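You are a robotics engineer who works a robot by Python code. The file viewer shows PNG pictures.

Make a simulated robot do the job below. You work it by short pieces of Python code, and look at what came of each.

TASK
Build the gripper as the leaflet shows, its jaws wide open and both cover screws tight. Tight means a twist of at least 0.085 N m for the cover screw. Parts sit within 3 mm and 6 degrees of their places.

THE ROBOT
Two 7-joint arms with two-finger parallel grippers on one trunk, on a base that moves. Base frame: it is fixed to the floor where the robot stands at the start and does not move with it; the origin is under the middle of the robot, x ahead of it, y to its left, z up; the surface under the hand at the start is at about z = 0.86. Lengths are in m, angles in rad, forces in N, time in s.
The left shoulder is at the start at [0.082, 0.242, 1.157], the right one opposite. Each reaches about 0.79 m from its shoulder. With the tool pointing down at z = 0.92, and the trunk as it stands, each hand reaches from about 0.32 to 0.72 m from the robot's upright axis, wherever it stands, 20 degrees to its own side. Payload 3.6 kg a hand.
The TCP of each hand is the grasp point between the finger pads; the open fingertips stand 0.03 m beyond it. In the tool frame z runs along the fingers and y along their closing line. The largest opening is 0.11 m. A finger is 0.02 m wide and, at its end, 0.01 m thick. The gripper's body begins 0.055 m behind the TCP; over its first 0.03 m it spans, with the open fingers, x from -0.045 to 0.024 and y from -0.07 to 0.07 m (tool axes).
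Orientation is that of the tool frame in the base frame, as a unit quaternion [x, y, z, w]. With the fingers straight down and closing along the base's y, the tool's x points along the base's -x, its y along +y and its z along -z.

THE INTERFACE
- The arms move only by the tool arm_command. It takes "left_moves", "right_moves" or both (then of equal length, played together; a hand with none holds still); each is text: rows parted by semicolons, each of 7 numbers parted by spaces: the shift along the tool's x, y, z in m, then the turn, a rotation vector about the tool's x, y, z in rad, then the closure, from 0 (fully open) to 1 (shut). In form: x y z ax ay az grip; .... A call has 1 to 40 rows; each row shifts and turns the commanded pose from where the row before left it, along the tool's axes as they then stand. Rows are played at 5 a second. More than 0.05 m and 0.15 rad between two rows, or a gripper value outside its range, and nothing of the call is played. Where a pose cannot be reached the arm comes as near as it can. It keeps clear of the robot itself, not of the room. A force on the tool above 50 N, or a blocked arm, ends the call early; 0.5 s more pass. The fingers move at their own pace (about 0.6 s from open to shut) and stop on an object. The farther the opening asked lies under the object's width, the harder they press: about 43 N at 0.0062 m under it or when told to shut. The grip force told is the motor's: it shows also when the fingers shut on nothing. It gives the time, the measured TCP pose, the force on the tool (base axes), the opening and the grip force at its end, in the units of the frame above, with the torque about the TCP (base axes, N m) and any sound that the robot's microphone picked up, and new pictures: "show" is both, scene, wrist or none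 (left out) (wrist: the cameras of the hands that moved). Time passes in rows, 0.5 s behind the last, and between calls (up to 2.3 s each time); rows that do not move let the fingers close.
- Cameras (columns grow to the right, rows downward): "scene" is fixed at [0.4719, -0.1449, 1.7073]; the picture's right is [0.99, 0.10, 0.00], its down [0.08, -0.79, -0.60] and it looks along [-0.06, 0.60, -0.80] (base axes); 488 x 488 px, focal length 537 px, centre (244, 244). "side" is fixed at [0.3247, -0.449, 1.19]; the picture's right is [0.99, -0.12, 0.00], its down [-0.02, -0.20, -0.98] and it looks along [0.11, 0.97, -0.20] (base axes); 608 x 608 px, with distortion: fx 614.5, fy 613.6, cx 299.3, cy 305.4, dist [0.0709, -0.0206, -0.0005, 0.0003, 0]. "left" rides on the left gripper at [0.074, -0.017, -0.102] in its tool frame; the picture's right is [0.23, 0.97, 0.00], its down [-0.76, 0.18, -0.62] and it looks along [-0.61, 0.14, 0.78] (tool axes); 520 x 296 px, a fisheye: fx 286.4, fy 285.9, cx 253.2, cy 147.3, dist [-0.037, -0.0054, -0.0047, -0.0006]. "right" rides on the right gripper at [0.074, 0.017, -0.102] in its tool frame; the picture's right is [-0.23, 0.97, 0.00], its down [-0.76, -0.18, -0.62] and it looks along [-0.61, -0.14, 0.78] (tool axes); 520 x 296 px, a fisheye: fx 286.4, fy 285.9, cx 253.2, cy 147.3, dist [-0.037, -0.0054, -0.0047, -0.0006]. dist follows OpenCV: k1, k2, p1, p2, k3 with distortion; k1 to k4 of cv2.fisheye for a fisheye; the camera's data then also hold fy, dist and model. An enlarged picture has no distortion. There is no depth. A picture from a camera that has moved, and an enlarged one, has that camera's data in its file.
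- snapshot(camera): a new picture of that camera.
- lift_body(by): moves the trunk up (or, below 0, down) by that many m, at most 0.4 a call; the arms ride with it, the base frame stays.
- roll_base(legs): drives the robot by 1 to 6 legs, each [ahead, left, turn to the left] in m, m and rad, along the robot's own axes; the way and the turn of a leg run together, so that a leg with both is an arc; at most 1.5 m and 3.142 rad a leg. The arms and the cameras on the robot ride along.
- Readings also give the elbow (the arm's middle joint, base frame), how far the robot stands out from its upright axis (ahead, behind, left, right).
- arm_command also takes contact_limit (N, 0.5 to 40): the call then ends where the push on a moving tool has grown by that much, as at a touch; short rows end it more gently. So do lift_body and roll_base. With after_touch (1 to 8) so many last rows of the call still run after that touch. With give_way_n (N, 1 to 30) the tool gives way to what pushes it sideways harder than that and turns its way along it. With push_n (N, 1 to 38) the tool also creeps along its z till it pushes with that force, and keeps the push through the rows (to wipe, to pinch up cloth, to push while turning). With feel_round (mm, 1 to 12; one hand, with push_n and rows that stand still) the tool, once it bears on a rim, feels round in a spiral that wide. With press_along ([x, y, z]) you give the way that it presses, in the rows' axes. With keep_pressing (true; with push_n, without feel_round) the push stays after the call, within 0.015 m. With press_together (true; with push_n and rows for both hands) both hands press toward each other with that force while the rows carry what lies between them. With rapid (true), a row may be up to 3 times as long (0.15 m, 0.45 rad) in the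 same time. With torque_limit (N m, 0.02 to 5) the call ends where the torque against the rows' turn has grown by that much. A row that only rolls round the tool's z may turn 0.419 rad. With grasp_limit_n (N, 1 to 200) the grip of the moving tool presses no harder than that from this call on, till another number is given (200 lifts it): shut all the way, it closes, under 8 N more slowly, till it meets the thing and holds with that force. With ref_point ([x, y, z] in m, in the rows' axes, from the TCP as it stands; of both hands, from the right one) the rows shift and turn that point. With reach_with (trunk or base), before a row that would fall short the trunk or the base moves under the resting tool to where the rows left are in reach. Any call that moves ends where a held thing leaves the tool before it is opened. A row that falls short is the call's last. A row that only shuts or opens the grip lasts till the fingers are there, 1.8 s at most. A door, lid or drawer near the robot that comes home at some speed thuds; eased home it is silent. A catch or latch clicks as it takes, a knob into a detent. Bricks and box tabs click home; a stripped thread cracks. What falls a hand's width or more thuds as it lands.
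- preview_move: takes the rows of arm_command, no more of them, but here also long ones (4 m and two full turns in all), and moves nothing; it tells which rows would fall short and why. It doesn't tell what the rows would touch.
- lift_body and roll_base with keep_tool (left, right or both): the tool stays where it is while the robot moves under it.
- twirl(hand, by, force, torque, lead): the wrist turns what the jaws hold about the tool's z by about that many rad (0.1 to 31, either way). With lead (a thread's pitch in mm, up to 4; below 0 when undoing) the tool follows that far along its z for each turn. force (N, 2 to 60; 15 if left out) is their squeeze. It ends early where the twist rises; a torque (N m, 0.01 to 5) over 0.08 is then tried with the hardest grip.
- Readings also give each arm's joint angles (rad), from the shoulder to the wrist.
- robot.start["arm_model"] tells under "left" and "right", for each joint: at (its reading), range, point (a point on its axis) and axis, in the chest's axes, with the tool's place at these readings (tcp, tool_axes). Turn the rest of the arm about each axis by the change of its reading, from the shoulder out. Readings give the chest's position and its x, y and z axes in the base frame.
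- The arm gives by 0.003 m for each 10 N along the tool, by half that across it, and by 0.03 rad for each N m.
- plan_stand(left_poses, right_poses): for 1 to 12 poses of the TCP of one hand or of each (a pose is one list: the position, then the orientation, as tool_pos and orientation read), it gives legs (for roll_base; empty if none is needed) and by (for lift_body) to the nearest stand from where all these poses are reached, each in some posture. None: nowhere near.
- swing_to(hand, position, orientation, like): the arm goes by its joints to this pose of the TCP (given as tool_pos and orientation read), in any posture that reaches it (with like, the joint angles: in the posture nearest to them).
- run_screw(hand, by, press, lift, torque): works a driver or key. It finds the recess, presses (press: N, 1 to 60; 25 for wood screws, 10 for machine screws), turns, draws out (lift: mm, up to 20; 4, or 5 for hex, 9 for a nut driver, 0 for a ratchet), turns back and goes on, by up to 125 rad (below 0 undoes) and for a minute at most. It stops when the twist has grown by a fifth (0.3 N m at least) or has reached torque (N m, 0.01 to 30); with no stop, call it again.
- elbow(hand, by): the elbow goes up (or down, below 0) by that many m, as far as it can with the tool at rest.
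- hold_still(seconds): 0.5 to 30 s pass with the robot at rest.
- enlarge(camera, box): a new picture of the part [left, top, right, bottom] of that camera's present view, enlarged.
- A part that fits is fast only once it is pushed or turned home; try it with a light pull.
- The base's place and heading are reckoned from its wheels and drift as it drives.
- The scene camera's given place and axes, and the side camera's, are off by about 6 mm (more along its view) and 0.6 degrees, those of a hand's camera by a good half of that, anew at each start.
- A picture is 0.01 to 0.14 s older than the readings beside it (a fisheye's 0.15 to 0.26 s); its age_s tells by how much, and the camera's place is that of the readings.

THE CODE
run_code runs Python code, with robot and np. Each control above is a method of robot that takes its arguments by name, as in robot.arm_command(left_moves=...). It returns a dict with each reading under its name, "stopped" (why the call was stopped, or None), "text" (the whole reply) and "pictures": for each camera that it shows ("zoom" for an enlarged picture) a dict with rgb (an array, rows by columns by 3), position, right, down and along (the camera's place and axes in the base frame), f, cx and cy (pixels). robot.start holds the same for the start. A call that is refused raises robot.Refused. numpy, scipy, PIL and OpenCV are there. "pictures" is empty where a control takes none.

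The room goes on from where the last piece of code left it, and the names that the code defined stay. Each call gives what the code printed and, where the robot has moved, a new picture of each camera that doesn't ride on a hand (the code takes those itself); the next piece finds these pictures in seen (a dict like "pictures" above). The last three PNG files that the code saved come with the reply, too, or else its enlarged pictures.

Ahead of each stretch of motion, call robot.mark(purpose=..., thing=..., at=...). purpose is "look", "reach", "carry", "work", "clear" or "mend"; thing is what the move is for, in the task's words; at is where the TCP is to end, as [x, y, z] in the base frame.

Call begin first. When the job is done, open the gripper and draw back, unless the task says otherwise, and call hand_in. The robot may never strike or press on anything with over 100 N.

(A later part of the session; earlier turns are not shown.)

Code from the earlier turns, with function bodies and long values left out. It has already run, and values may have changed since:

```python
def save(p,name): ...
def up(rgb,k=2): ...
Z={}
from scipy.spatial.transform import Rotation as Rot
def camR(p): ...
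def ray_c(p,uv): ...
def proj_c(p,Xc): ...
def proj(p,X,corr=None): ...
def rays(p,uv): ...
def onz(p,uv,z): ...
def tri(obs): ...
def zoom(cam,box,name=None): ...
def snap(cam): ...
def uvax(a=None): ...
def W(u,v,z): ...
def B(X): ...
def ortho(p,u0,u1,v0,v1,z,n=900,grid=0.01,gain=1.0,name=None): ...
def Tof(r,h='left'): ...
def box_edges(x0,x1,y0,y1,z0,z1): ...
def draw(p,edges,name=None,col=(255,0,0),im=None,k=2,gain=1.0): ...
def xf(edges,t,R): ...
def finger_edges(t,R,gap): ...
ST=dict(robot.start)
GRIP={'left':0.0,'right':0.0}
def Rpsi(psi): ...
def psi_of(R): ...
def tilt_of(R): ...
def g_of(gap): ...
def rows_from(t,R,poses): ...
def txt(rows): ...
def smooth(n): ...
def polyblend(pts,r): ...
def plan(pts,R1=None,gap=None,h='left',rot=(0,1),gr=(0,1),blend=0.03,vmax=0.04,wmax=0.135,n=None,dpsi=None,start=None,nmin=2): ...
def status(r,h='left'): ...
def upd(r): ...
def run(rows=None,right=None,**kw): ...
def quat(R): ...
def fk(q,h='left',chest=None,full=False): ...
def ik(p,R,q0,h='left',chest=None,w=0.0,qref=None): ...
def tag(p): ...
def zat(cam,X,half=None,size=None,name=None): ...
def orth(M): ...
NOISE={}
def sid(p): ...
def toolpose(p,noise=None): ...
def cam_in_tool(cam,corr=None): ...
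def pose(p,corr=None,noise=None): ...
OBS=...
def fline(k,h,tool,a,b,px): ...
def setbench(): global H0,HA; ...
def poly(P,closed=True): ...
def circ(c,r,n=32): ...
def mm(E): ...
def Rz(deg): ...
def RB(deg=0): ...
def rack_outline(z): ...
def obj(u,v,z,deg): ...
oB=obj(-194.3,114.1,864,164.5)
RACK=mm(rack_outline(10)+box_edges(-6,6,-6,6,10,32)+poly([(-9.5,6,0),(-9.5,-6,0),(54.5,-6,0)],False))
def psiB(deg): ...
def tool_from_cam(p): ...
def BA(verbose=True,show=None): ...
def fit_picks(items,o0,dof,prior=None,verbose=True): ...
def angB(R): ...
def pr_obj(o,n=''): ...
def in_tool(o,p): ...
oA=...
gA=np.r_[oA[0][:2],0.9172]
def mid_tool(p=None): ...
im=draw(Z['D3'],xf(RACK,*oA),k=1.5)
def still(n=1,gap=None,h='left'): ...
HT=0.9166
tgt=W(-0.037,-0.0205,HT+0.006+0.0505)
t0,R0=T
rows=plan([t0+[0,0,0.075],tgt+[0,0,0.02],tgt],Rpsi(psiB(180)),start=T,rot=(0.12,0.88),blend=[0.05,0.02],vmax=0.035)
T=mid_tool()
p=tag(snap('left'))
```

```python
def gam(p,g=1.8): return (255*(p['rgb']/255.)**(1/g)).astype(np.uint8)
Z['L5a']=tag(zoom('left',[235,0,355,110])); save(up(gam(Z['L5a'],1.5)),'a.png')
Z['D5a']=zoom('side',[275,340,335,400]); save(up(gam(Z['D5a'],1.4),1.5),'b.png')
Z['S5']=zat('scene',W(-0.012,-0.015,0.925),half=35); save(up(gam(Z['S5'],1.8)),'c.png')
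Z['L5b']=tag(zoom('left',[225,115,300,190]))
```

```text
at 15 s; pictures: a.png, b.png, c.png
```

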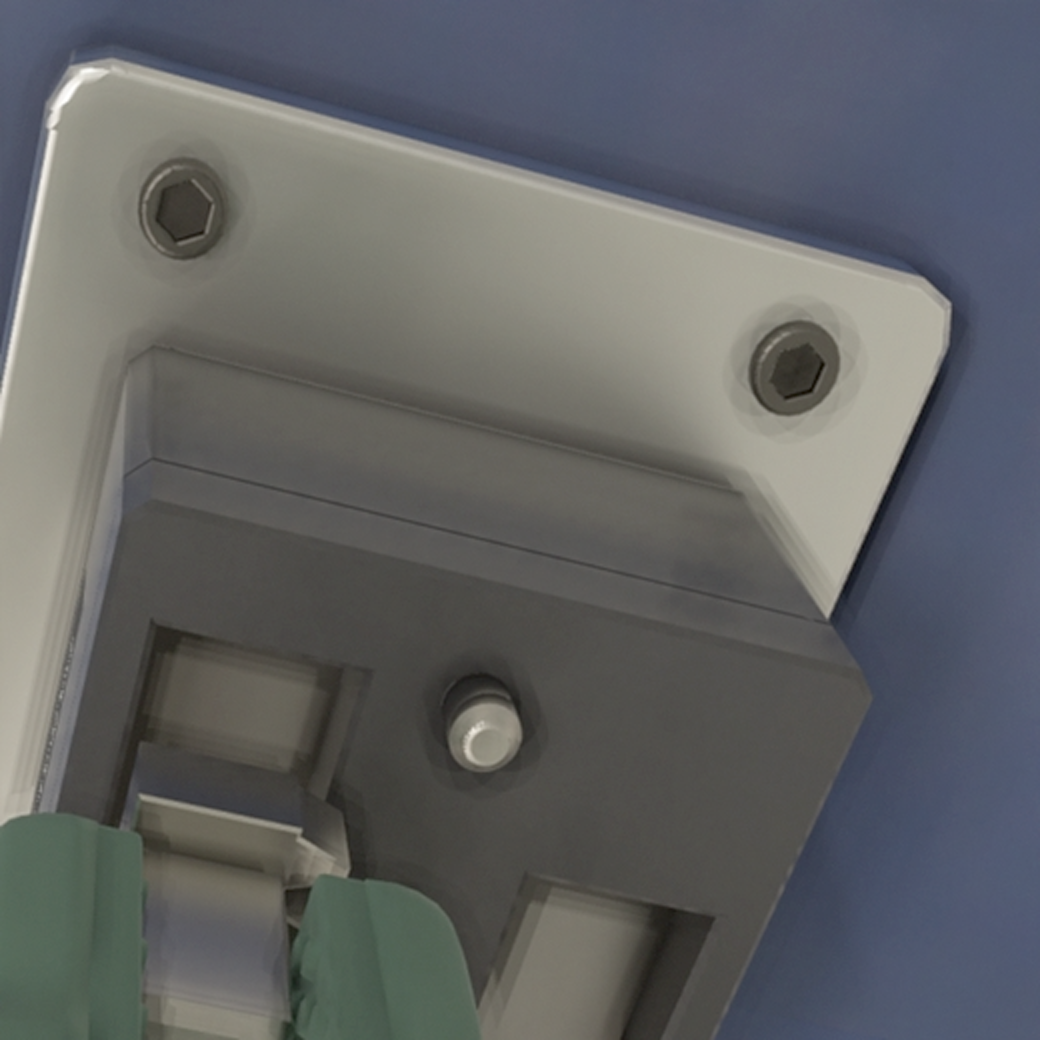

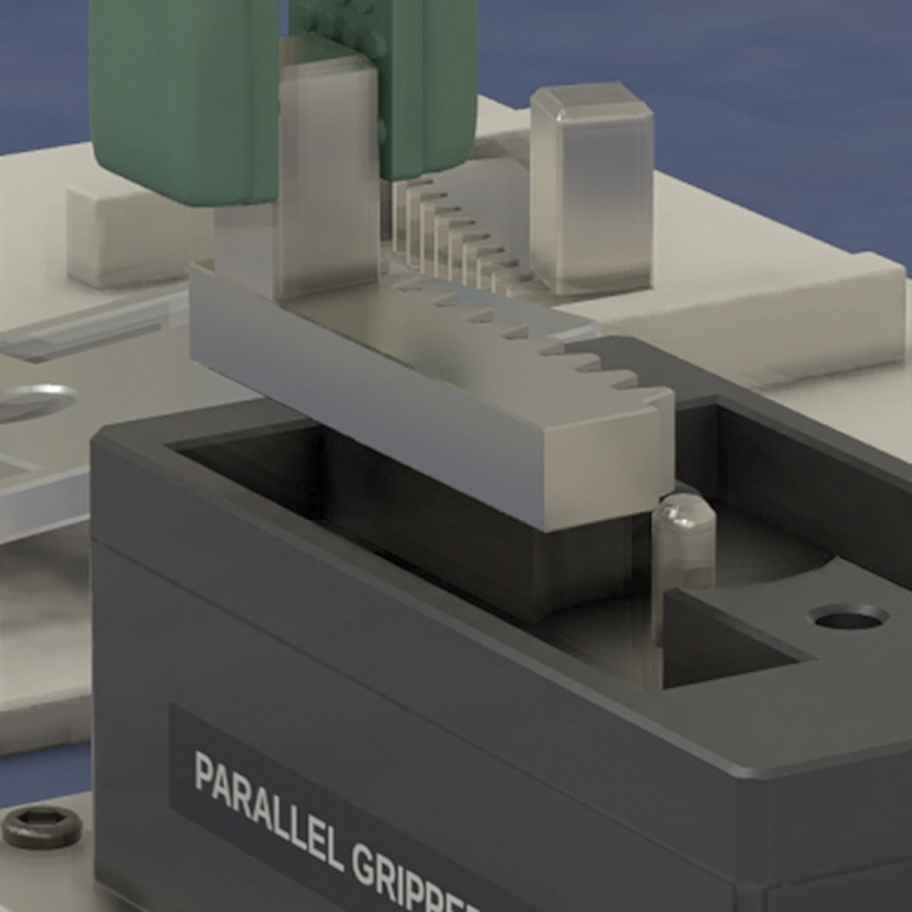

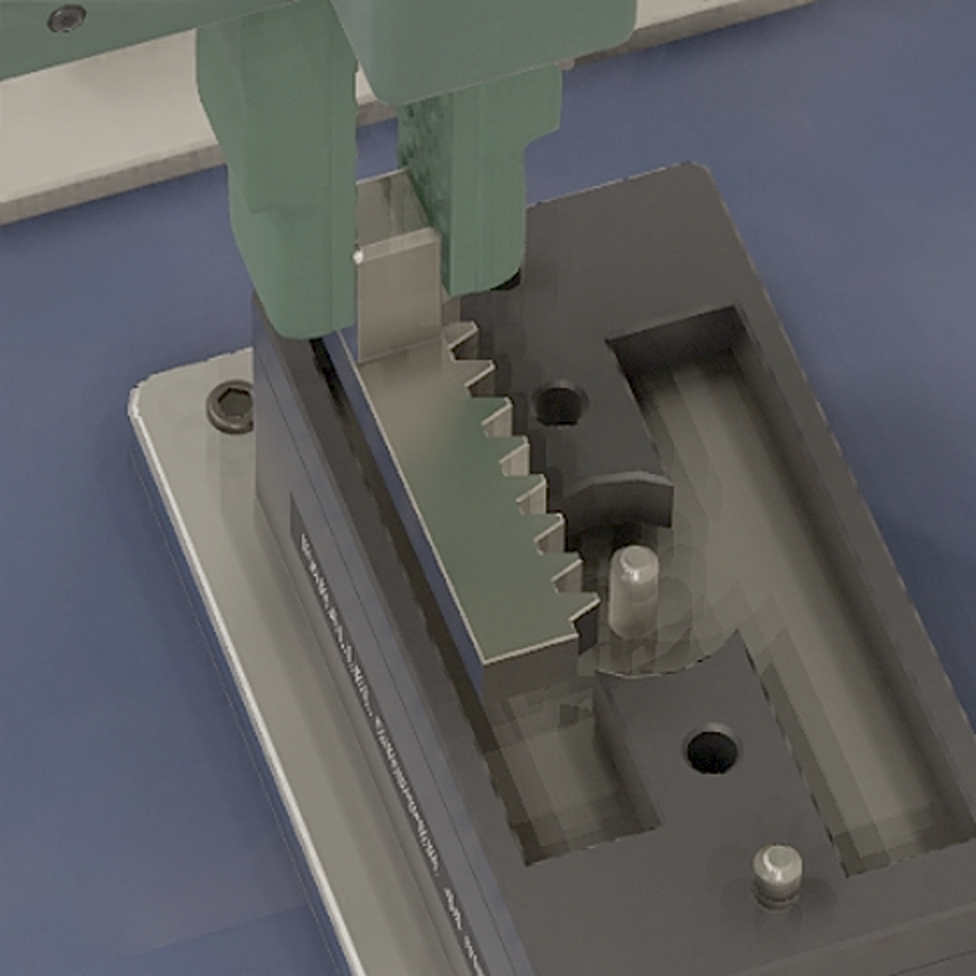

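```python
def o2(k,x,y,s=2): return (k,(x+.5)/s-.5,(y+.5)/s-.5)
def add(n,*o): OBS.setdefault(n,[]).extend(o)
add('pl_FL',o2('L5a',184,211),o2('D5a',42,817,1.5),o2('S5',233,401)); add('pl_BL',o2('L5a',797,371)); add('dowelL',o2('L5a',485,744))
add('holeR',o2('D5a',849,616,1.5),o2('S5',713,749)); add('holeL',o2('S5',560,403)); add('dowelR',o2('S5',779,858)); add('axle',o2('S5',635,559),o2('D5a',684,497,1.5))
add('chF_LF',o2('L5a',151,619),o2('D5a',163,446,1.5))
add('chF_LB',o2('L5a',377,669),o2('D5a',326,420,1.5))
add('chF_RB',o2('D5a',820,657,1.5),o2('S5',662,826))
add('chB_LB',o2('L5a',723,916),o2('D5a',718,394,1.5),o2('S5',738,305))
add('chB_LF',o2('L5a',527,872),o2('S5',606,339))
add('r5_nbt',o2('L5a',139,796),o2('D5a',190,264,1.5))
add('r5_nbb',o2('L5a',140,743),o2('D5a',190,357,1.5))
add('r5_fbt',o2('D5a',544,429,1.5),o2('S5',484,662))
add('r5_frt',o2('D5a',659,407,1.5),o2('S5',577,637))
save(up(gam(Z['L5b'],1.5)),'a.png')
PT=BA(); setbench()
for n in PT:
    if n[:2] in('ch','r5','do','ho','ax','pl'): print(n,(B(PT[n])*1e3).round(2))
```

```text
scene [-4.25  4.88  0.02] [ 0.66 -0.28  0.55] sd [2.14 2.16 2.3 ] [0.12 0.13 0.15]
side [ 2.54 -0.03 -1.06] [0.01 0.07 0.29] sd [1.28 1.49 2.42] [0.09 0.08 0.14]
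left [-0.25 -3.5  -4.22] [0.17 0.03 0.09] sd [0.39 0.38 0.44] [0.13 0.12 0.09]
right [ 2.53 -2.33  1.02] [ 0.34 -0.22 -0.18] sd [2.22 2.37 1.78] [0.27 0.26 0.2 ]
L_cov true-TCP [ 0.34 -0.84 -0.2 ] [-0.09 -0.    0.08]  true-cam [ 0.5  -0.01  0.34] [-0.12  0.04 -0.02]
L1_b true-TCP [-0.46 -0.59 -0.35] [-0.01 -0.01 -0.05]  true-cam [-0.3  -0.17 -0.54] [ 0.05 -0.    0.04]
L2_f true-TCP [ 1.65  0.91 -0.36] [ 0.01 -0.05 -0.04]  true-cam [-0.46  0.23 -1.59] [0.03 0.11 0.06]
L5a true-TCP [-0.08  0.31  2.79] [-0.02 -0.12  0.03]  true-cam [-0.12  0.48  2.67] [ 0.08  0.02 -0.07]
R_t true-TCP [-0.4   0.28 -0.74] [0.05 0.06 0.  ]  true-cam [-0.14 -0.45  0.26] [-0.03 -0.03  0.01]
dg 0.0011111689301171585
  big slotA_fo D_cov [ 2.8 -0.4]
  big slotB_no D_cov [-2.5  0.7]
  big chF_RB S5 [3.1 0.5]
  big chB_LB S5 [-0.9 -2.7]
  big finger D2f [-2.1]
[0.4557 0.3881] 24.33958964955723
dowelL [-50.    -0.   923.54]
dowelR [ 50.01  -0.07 923.94]
axle [  0.24  -0.07 919.74]
holeL [-28.05   0.08 915.92]
holeR [ 28.04  -0.01 915.87]
pl_FL [-72.23 -29.84 871.61]
pl_BL [-72.12  29.97 871.75]
pl_FR [ 71.82 -30.05 871.33]
pl_BR [ 71.28  30.36 870.66]
chF_LF [-50.98 -27.64 915.82]
chF_LB [-51.08  -8.8  915.4 ]
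chF_RB [ 37.06  -9.34 916.2 ]
chB_LB [-36.27  27.73 915.75]
chB_LF [-36.32   9.51 915.01]
r5_nbt [-45.1  -27.4  935.81]
r5_nbb [-45.19 -27.44 926.41]
r5_fbt [ 18.82 -27.34 935.95]
r5_frt [ 19.33 -15.24 936.2 ]
at 15 s; pictures: a.png
```

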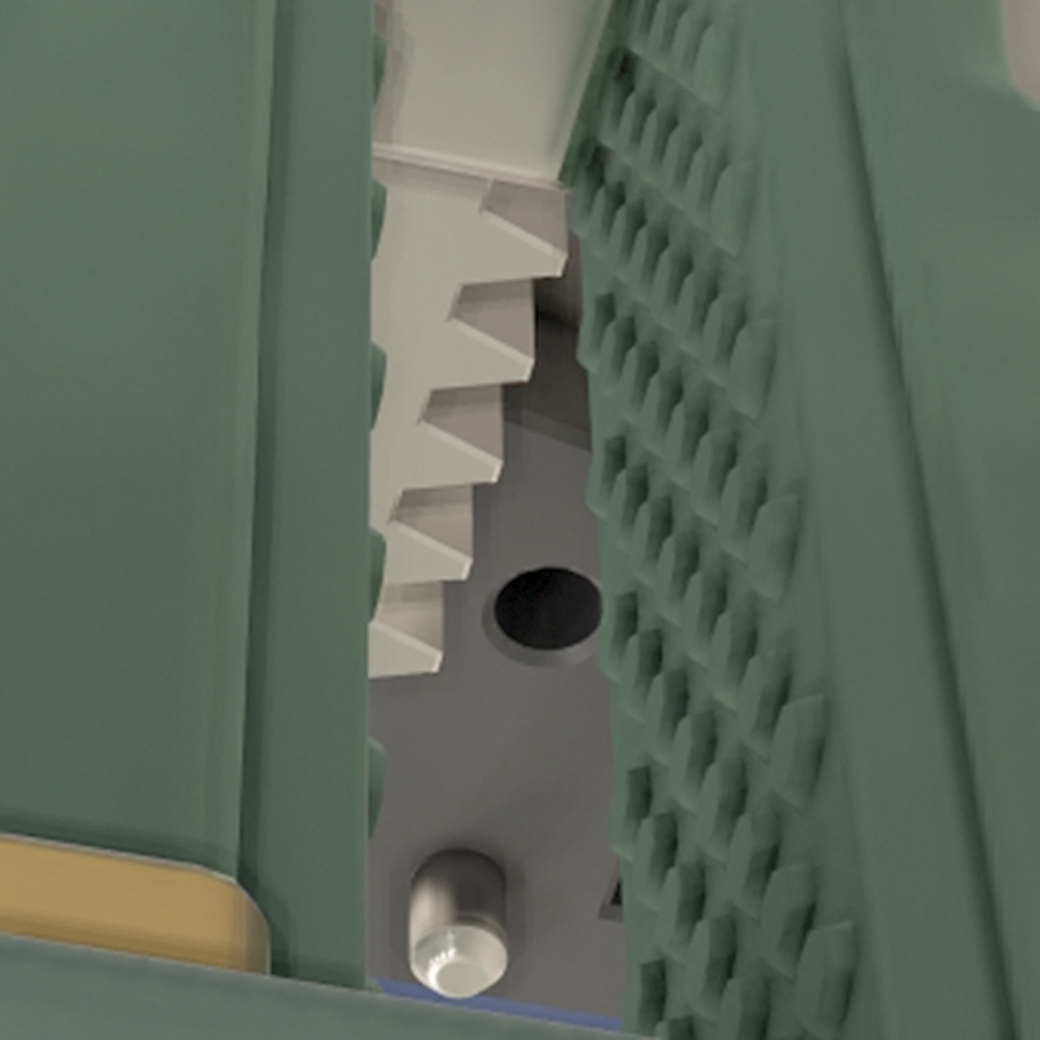

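```python
HT=0.9159
def dB(du,dv,dz): return RB()@np.array([du,dv,dz])/1000
def rel(steps,gap=None,h='left',R=None):
    """steps: (du,dv,dz mm[,yaw deg ccw[,gap]]) in the bench frame"""
    R=Tof(ST,h)[1] if R is None else R
    t=np.zeros(3); R0=R.copy(); poses=[]; g=GRIP[h] if gap is None else g_of(gap)
    for s in steps:
        t=t+dB(*s[:3])
        if len(s)>3: R=Rz(s[3])@R
        if len(s)>4: g=g_of(s[4])
        poses.append((t,R,g))
    return rows_from(np.zeros(3),R0,poses)
r=run(rel([(-0.8,0.5,-3),(-0.7,0.3,-4)]+[(0,0,-3)]*5+[(0,0,-1)]),contact_limit=7)
Z['D6']=zoom('side',[275,340,335,400]); save(up(gam(Z['D6'],1.4),1.5),'b.png')
Z['S6']=zat('scene',W(-0.012,-0.015,0.925),half=35); save(up(gam(Z['S6'],1.8)),'c.png')
```

```text
t=16.1 stop: stopped in row 5 (left hand): the force on the tool changed by as much as was asked; the commanded pose now lies on the row's line, as far along as the tool got | pos [0.4224 0.4158 0.9652] B [-38.9612 -18.9167 965.2   ] psi 114.50 tilt [ 0.2  -0.54] F [0.5, -0.3, 0.1] T [0.01, 0.02, -0.02] gap 0.0113 gf 34.5
  >> left joints allow a turn about the tool's z of: [3.142, -2.967] / stopped in row 5 (left hand): the force on the tool changed by as much as was asked; the commanded pose now lies on the row's line, as far along as the tool got
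at 16 s; pictures: scene, side, b.png, c.png
```

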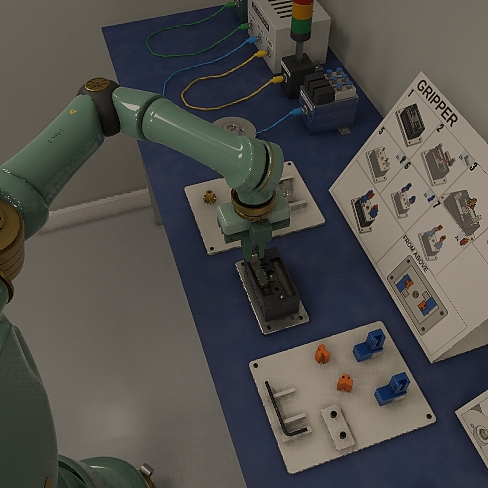

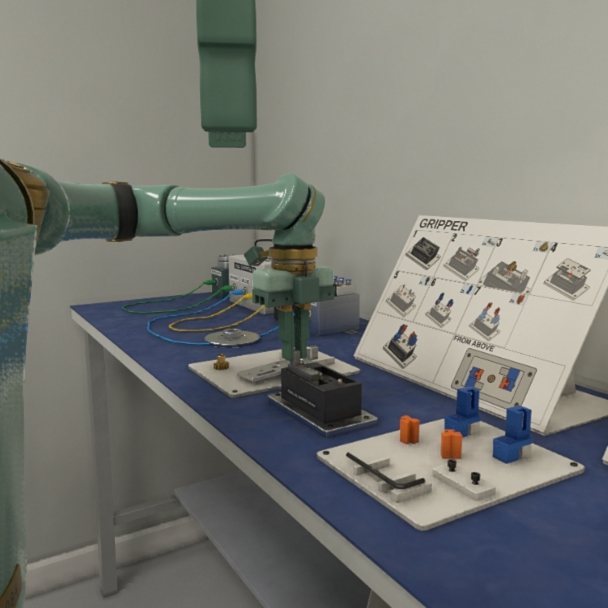

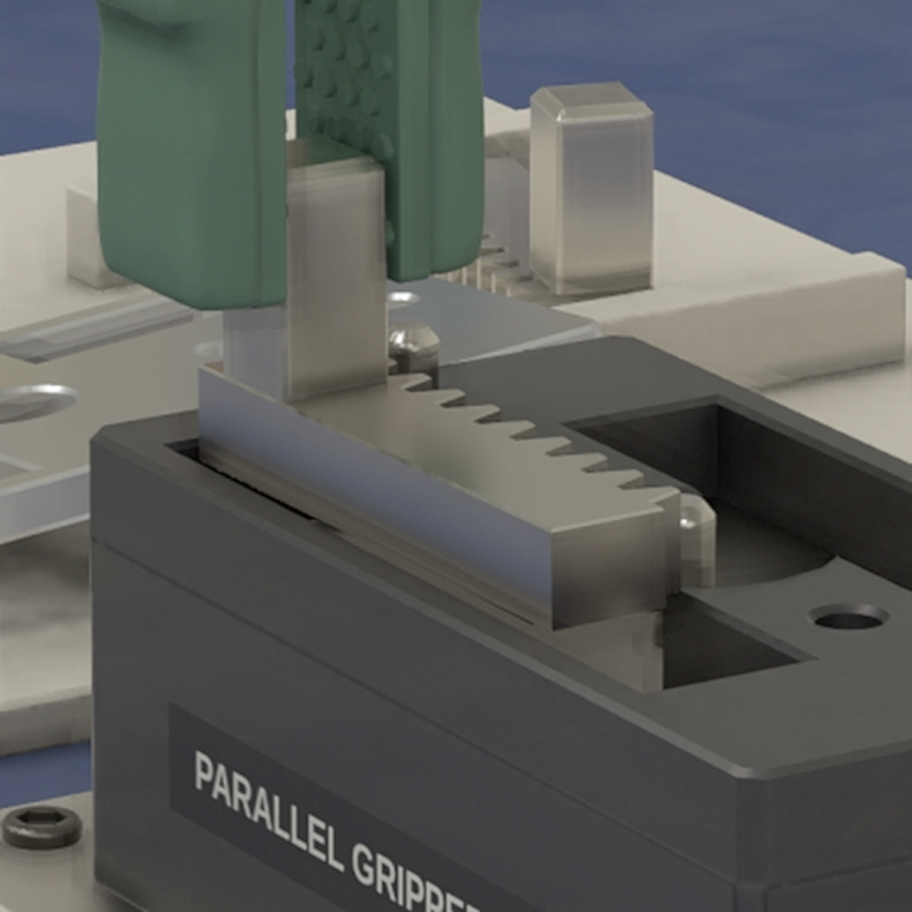

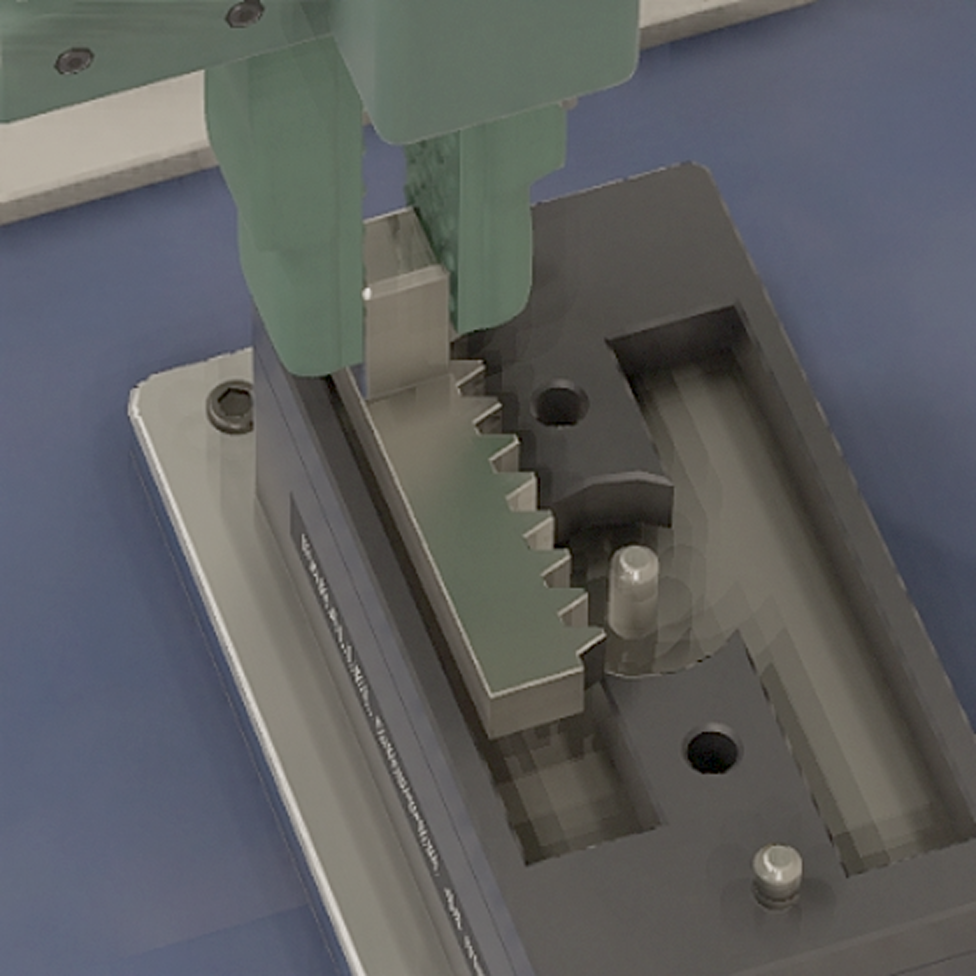

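```python
def tr2(*o):
    X,e=tri([(Z[k],(u,v)) for k,u,v in o]); return (B(X)*1e3).round(2),(e*1e3).round(2)
print('fbt',tr2(o2('D6',551,531,1.5),o2('S6',492,694)))
print('fbb',tr2(o2('D6',553,630,1.5),o2('S6',491,738)))
print('frt',tr2(o2('D6',664,506,1.5),o2('S6',583,668)))
print('post corner base',tr2(o2('D6',291,402,1.5),o2('S6',369,403)),'before',tr2(o2('D5a',281,299,1.5),o2('S5',361,364)))
print('last tooth tip',tr2(o2('D6',680,488,1.5),o2('S6',605,635)))
p=tag(snap('left')); print(B(tool_from_cam(p)[0])*1e3, ST['left_joint angles'])
```

```text
fbt (array([ 17.12, -25.51, 925.45]), array([0.01, 0.01]))
fbb (array([ 17.54, -25.61, 916.1 ]), array([0.02, 0.02]))
frt (array([ 17.54, -13.57, 925.95]), array([0.09, 0.09]))
post corner base (array([-29.71, -25.41, 925.52]), array([0.05, 0.05])) before (array([-28.57, -27.  , 936.3 ]), array([0.15, 0.15]))
last tooth tip (array([ 13.78,  -9.31, 925.94]), array([0.04, 0.04]))
[-38.0385 -18.7864 965.2954] [1.414, 1.398, -1.22, 1.963, 2.18, -1.967, 0.058]
at 16 s; pictures: none, as the robot has not moved
```

```python
r=run(rel([(0,-0.45,0)]*3+[(0,0,0)]*7),push_n=4)
def look2(n,box=[275,340,335,400],c=(-0.012,-0.015,0.925),half=35):
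    Z['D'+n]=zoom('side',box); save(up(gam(Z['D'+n],1.4),1.5),'b.png')
    Z['S'+n]=zat('scene',W(*c),half=half); save(up(gam(Z['S'+n],1.8)),'c.png')
look2('7')
```

```text
t=18.2 stop: None | pos [0.4213 0.416  0.9557] B [-39.5968 -19.8365 955.7   ] psi 114.49 tilt [ 0.42 -0.41] F [2.1, 0.9, 4.4] T [0.02, -0.03, -0.02] gap 0.0113 gf 34.1
  >> left joints allow a turn about the tool's z of: [3.142, -2.967]
at 18 s; pictures: scene, side, b.png, c.png
```

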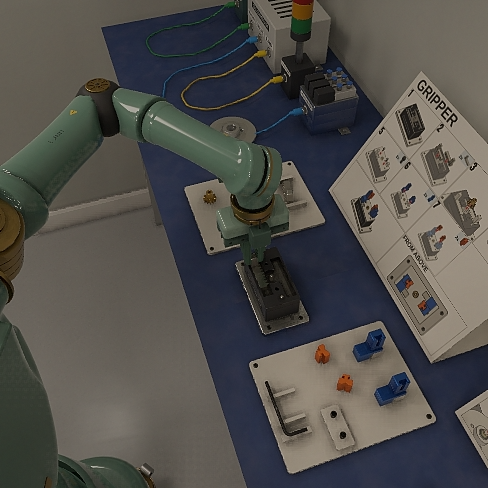

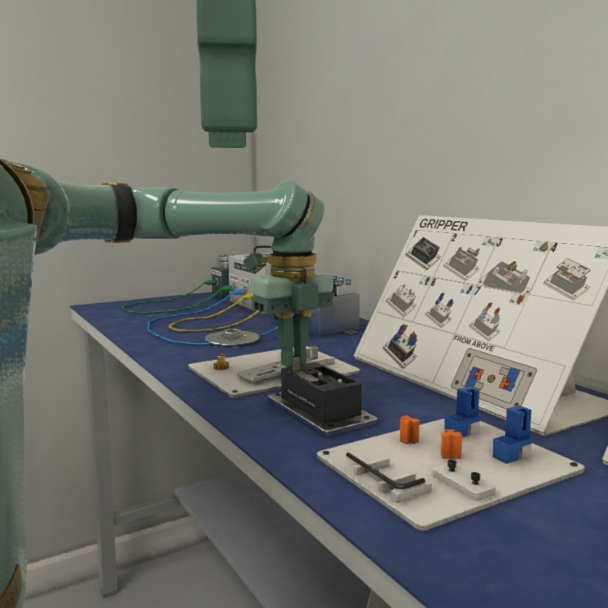

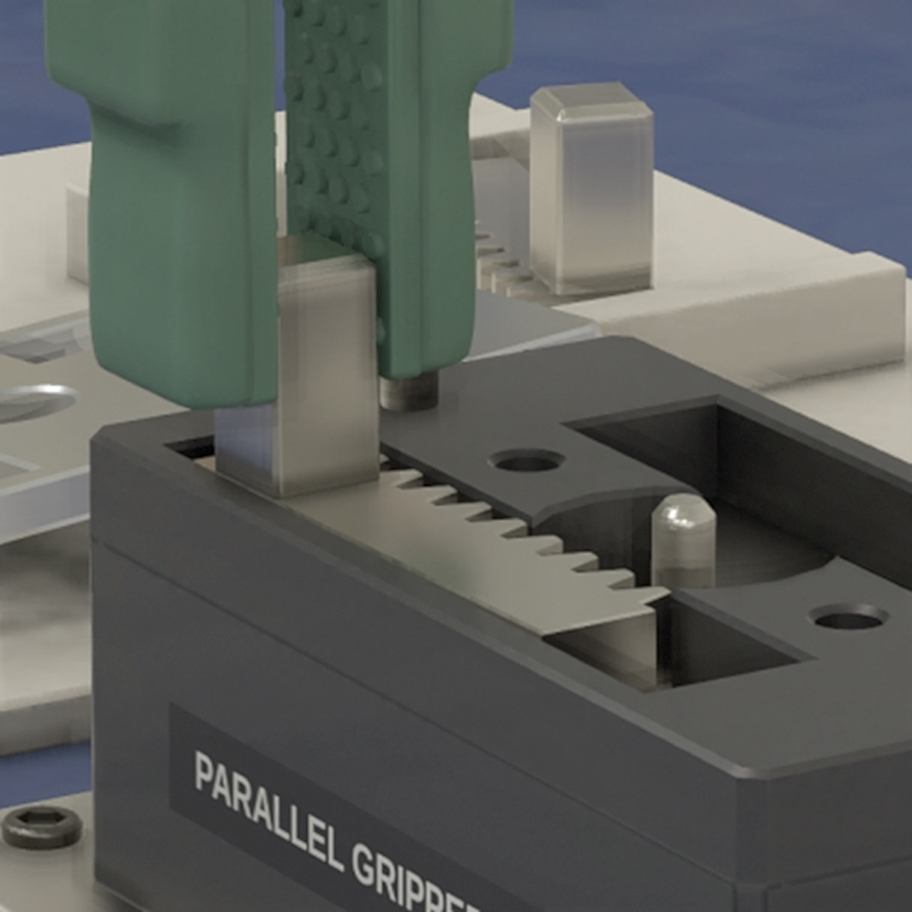

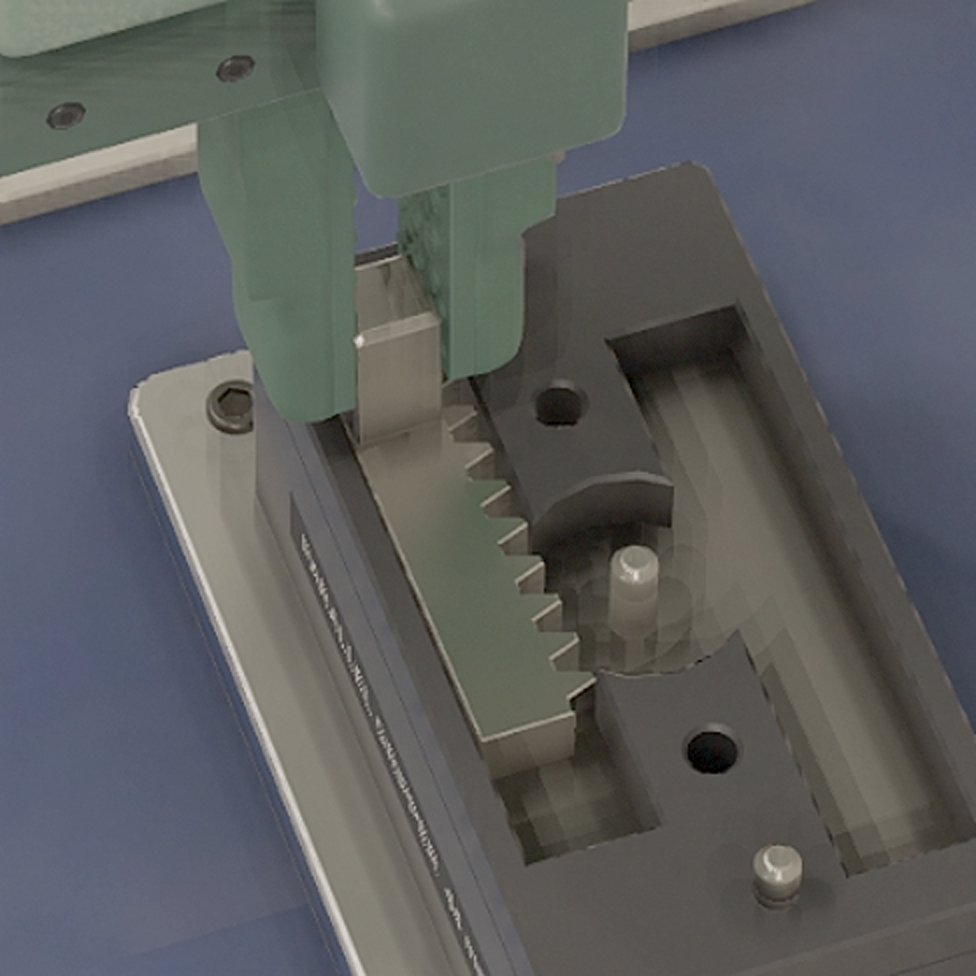

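```python
r=run(rel([(-1,0.2,0.9)]+[(-1,0,0)]*4),contact_limit=5)
look2('8')
```

```text
t=19.4 stop: None | pos [0.4192 0.4194 0.9574] B [-43.5601 -20.3486 957.4   ] psi 114.49 tilt [ 0.39 -0.66] F [2.5, -2.7, 1.7] T [-0.05, -0.01, 0.0] gap 0.0113 gf 34.7
  >> left joints allow a turn about the tool's z of: [2.967, -2.967]
at 19 s; pictures: scene, side, b.png, c.png
```

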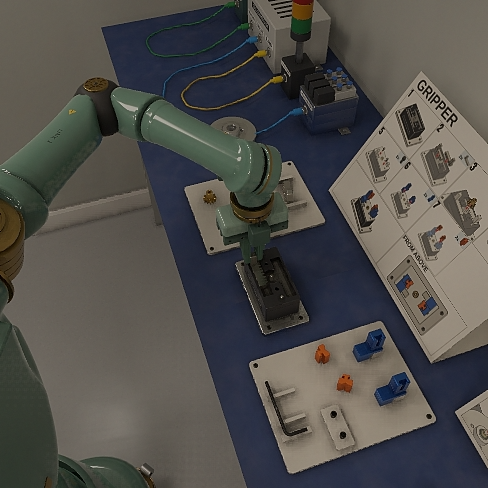

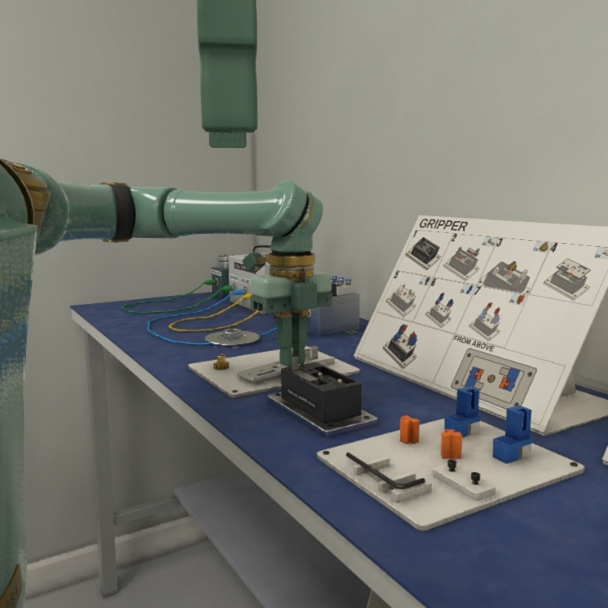

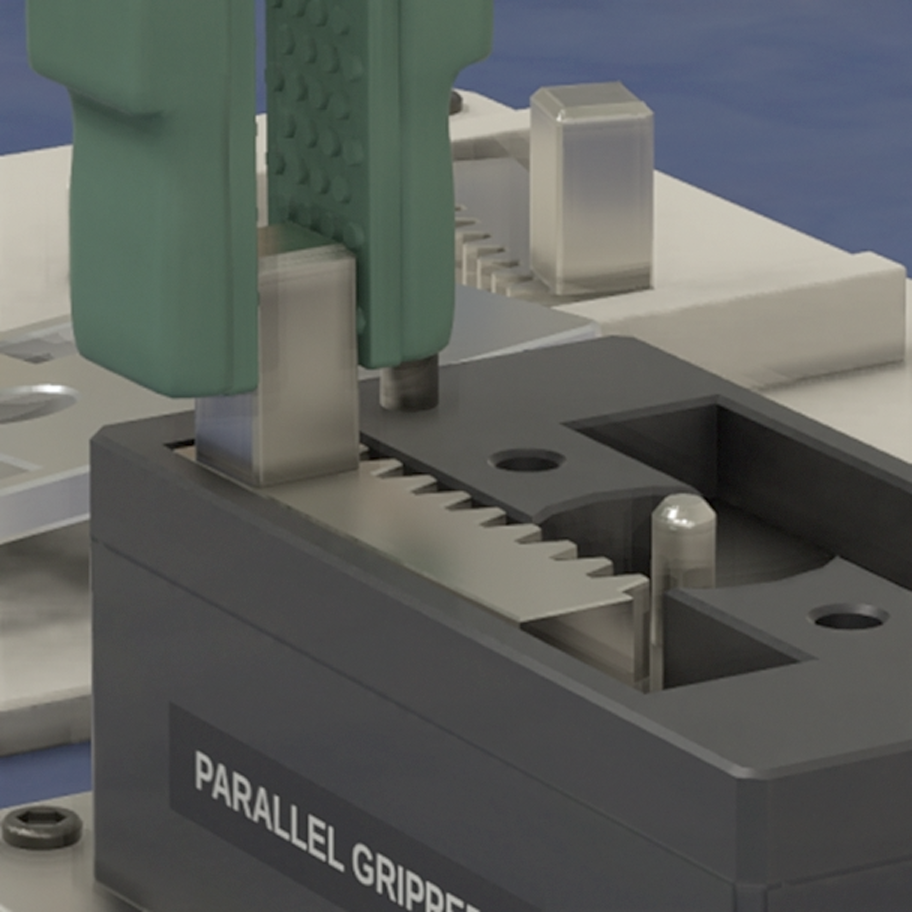

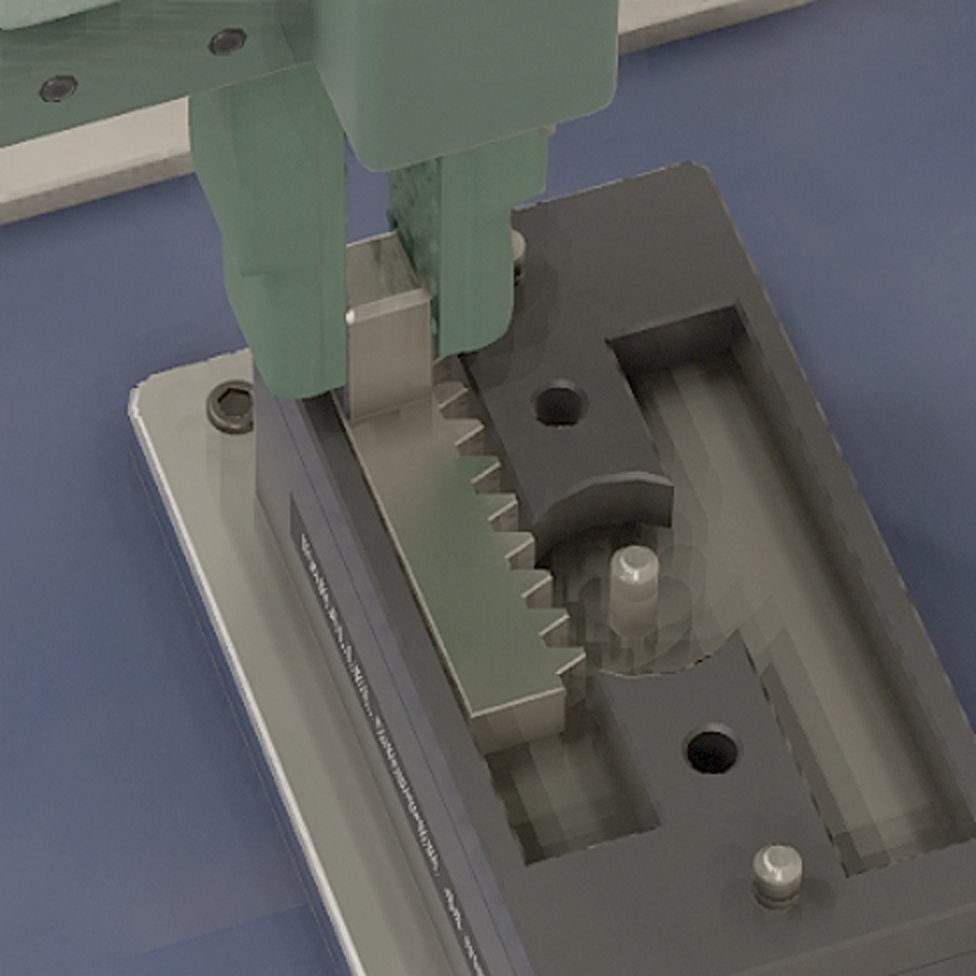

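```python
print('fbt',tr2(o2('D8',520,623,1.5),o2('S8',472,714)),'post base corner',tr2(o2('D8',262,486,1.5),o2('S8',351,422)))
oB=fit_picks([(Z['L1_b'],(54.5,-6,10),(299,328)),(Z['L1_b'],(54.5,6,10),(324,297)),(Z['L1_b'],(-9.5,-6,10),(58,206)),(Z['L1_b'],(0,0,33),(84,263)),(Z['S_t'],(0,0,33),(351,173)),(Z['D_rk'],(0,0,33),(449,203))],oB,'xyzc')
pr_obj(oB,'rackB')
robot.mark(purpose='clear',thing='first rack',at=list(Tof(ST)[0]+[0,0,0.03]))
r=run(rel([(0.5,0,0,0,0.018),(0,0,0,0,0.026)]))
gB=oB[0]+[0,0,0.0515]
robot.mark(purpose='reach',thing='second rack',at=list(gB))
t0,R0=Tof(ST)
rows=plan([t0+[0,0,0.032],gB+[0,0,0.06],gB+[0,0,0.02]],Rpsi(psiB(angB(oB[1]))),rot=(0.2,0.9),blend=[0.018,0.03],vmax=0.035)
print(len(rows),robot.preview_move(left_moves=txt(rows))['text'])
r=run(rows); T=mid_tool(); pr_obj(T,'tool')
Z['L9']=tag(zoom('left',[190,0,350,160]))
im=draw(Z['L9'],xf(RACK,*oB)); draw(Z['L9'],finger_edges(*T,ST['left_finger_gap']),'a.png',col=(0,255,255),im=im)
Z['D9']=zat('side',gB-[0,0,0.02],half=35)
im=draw(Z['D9'],xf(RACK,*oB),k=1.5); draw(Z['D9'],finger_edges(*T,ST['left_finger_gap']),'b.png',col=(0,255,255),im=im,k=1.5)
Z['S9']=zat('scene',W(0,0,0.92),half=42); save(up(gam(Z['S9'])),'c.png')
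```

```text
fbt (array([ 13.2 , -26.52, 915.71]), array([0.07, 0.07])) post base corner (array([-33.89, -26.32, 916.16]), array([0.01, 0.01]))
res [ 0.4  0.3  0.6  0.   0.2 -3.  -1.1  1.2  0.9 -0.6 -0.2  0.4]
rackB B [-193.95  113.12  865.45] ang 163.91 tilt [0. 0.]
t=20.6 stop: None | pos [0.4185 0.4193 0.9556] B [-43.7575 -21.0276 955.6   ] psi 114.49 tilt [ 0.25 -0.03] F [1.4, -0.5, 1.1] T [-0.02, 0.0, 0.0] gap 0.026 gf 0.1
  >> left joints allow a turn about the tool's z of: [2.967, -2.967]
11 every row is in reach
t=23.1 stop: None | pos [0.4795 0.6125 0.9355] B [-194.6449  114.1769  935.5   ] psi 98.19 tilt [-0.3  -0.35] F [0.0, 0.1, -0.1] T [0.0, 0.01, 0.02] gap 0.026 gf 0.0
  >> left joints allow a turn about the tool's z of: [2.094, -4.014]
cam-TCP [ 0.43 -1.48 -0.72] [ 0.01 -0.03 -0.08]
tool B [-193.73  114.05  935.07] ang 163.80 tilt [ 0.19 -0.4 ]
at 23 s; pictures: scene, side, a.png, b.png, c.png
```

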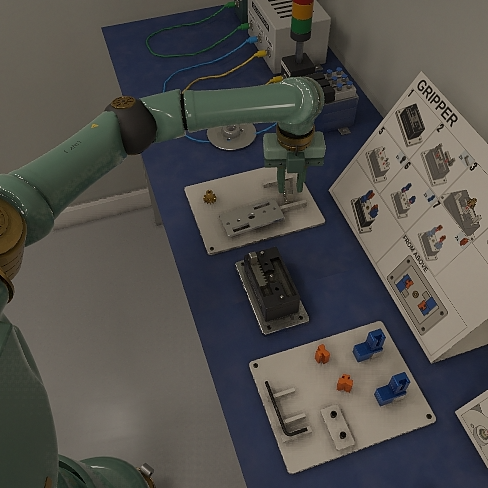

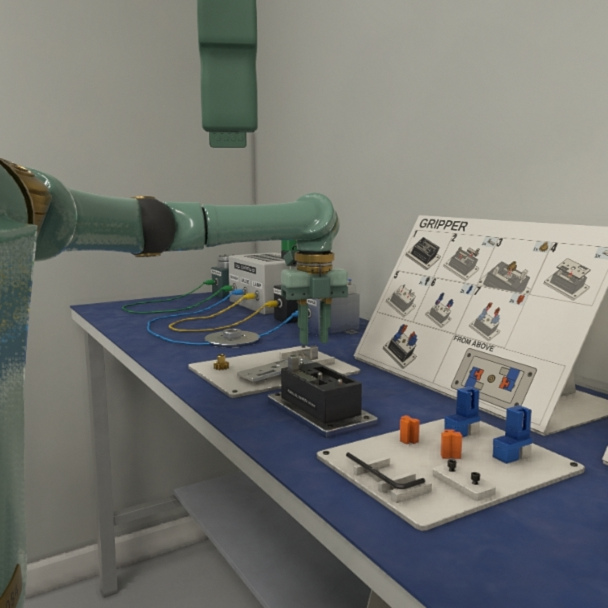

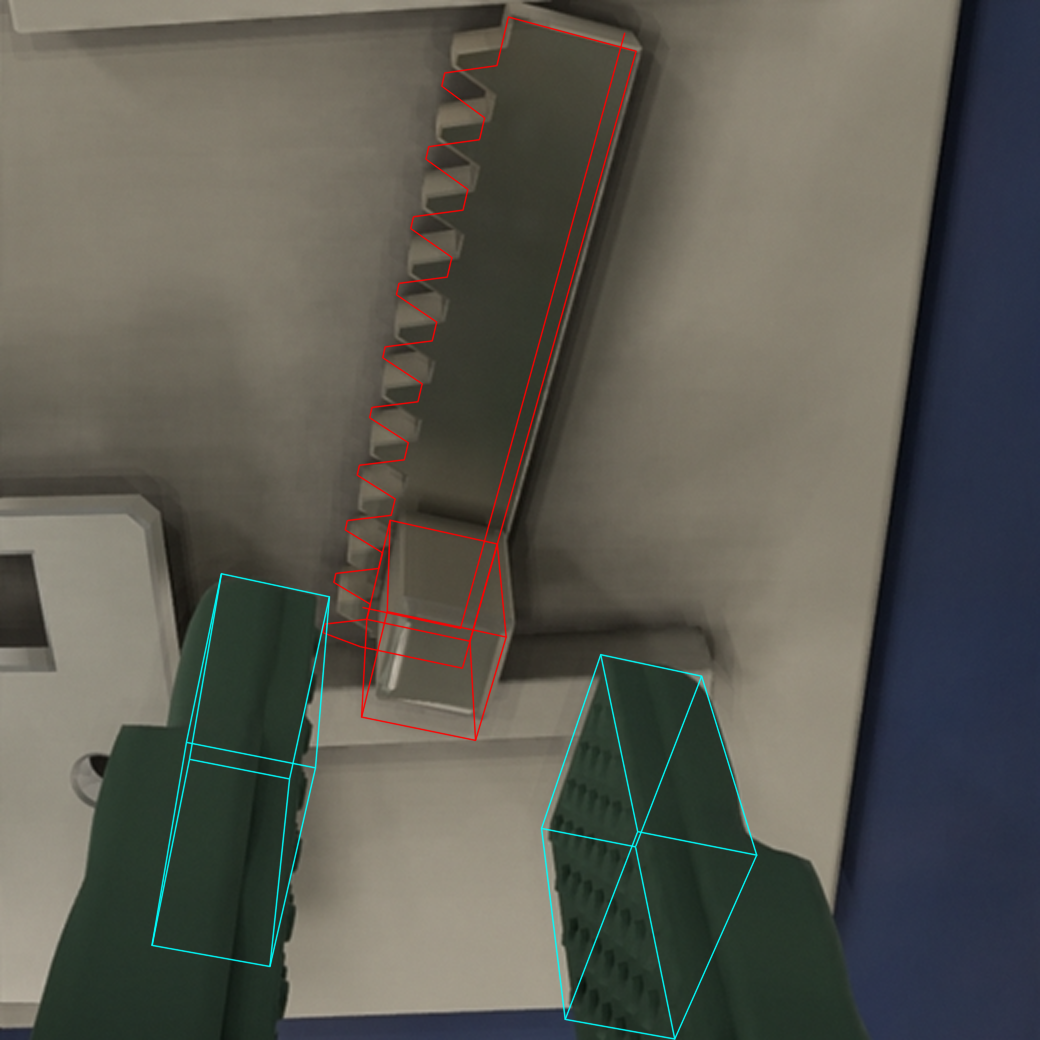

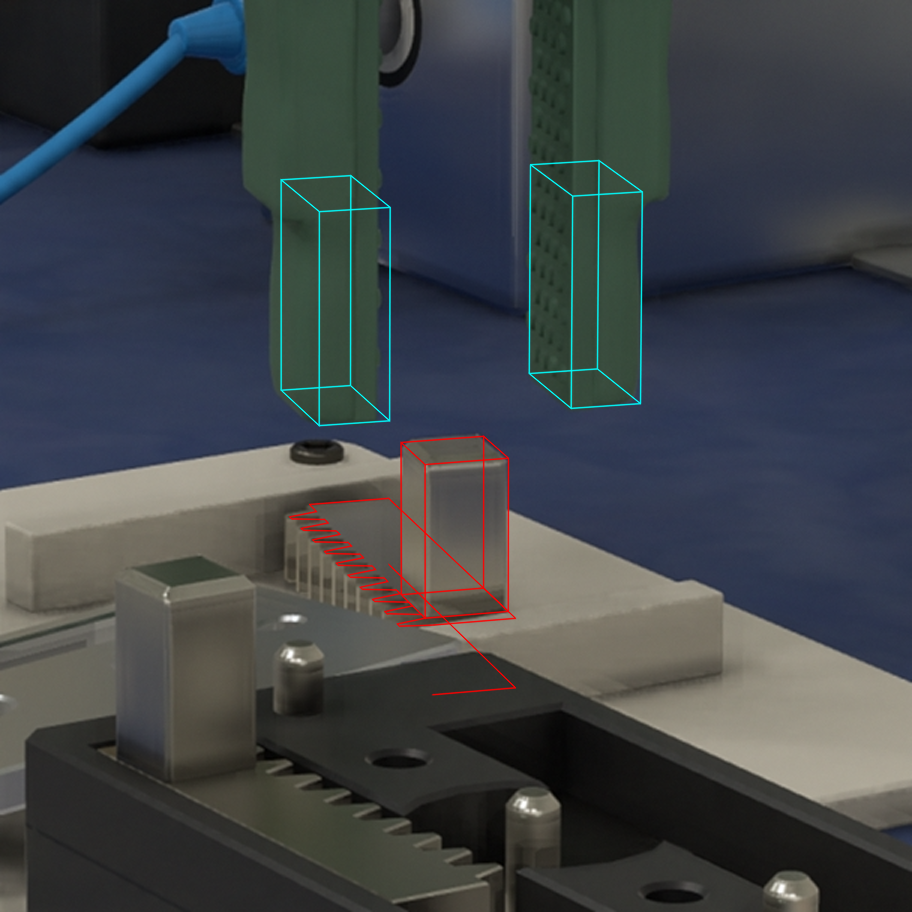

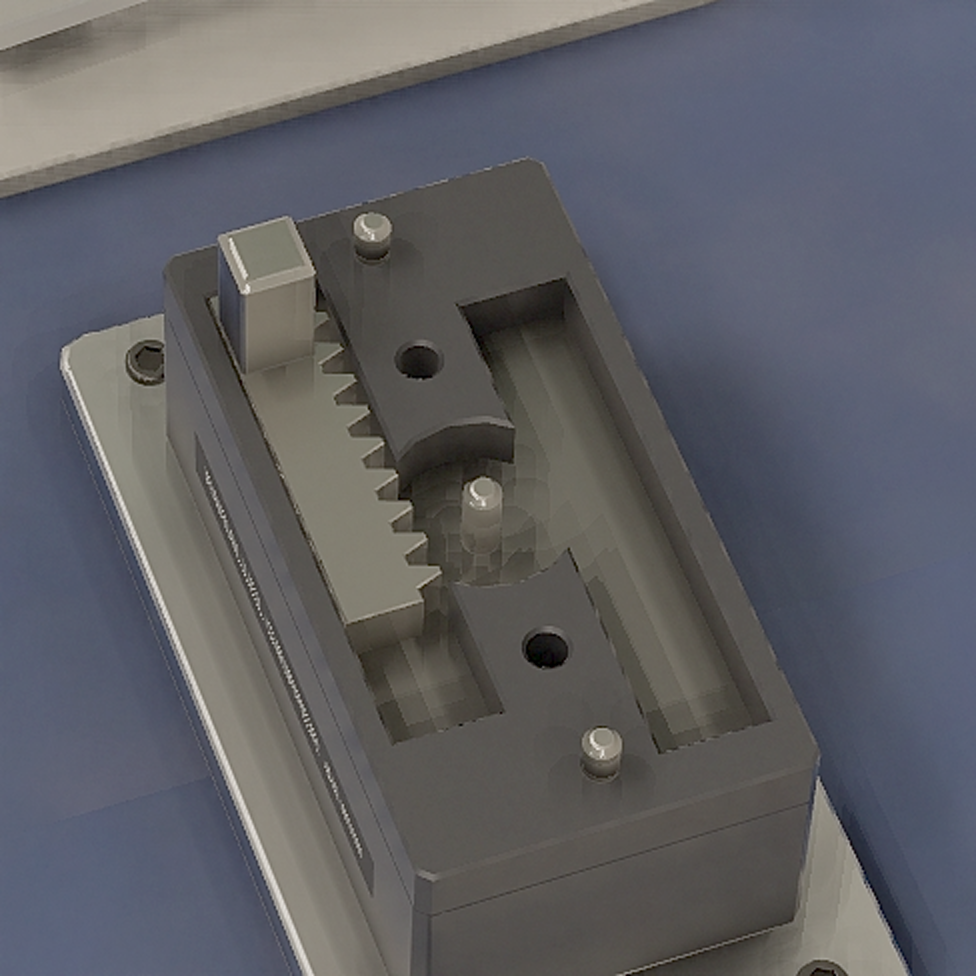

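```python
rows=plan([gB+dB(-0.5,0.3,-0.5)],Rpsi(psiB(angB(oB[1]))),start=T,vmax=0.008)
rows=np.vstack([rows,still(1,0.017),still(1,0.004)])
r=run(rows); T=mid_tool(); pr_obj(T,'tool')
Z['L10']=tag(zoom('left',[190,0,350,160]))
im=draw(Z['L10'],xf(RACK,*oB)); draw(Z['L10'],finger_edges(*T,ST['left_finger_gap']),'a.png',col=(0,255,255),im=im);
```

```text
t=24.9 stop: None | pos [0.4785 0.6125 0.9156] B [-195.057   113.2658  915.6   ] psi 98.11 tilt [-0.01  0.16] F [-0.3, 0.1, -0.8] T [-0.01, -0.03, 0.0] gap 0.0112 gf 30.1
  >> left joints allow a turn about the tool's z of: [1.92, -4.014]
cam-TCP [ 0.01 -2.91  0.54] [ 0.12  0.01 -0.07]
tool B [-193.46  112.55  915.92] ang 163.73 tilt [-0.22  0.08]
at 25 s; pictures: scene, side, a.png
```

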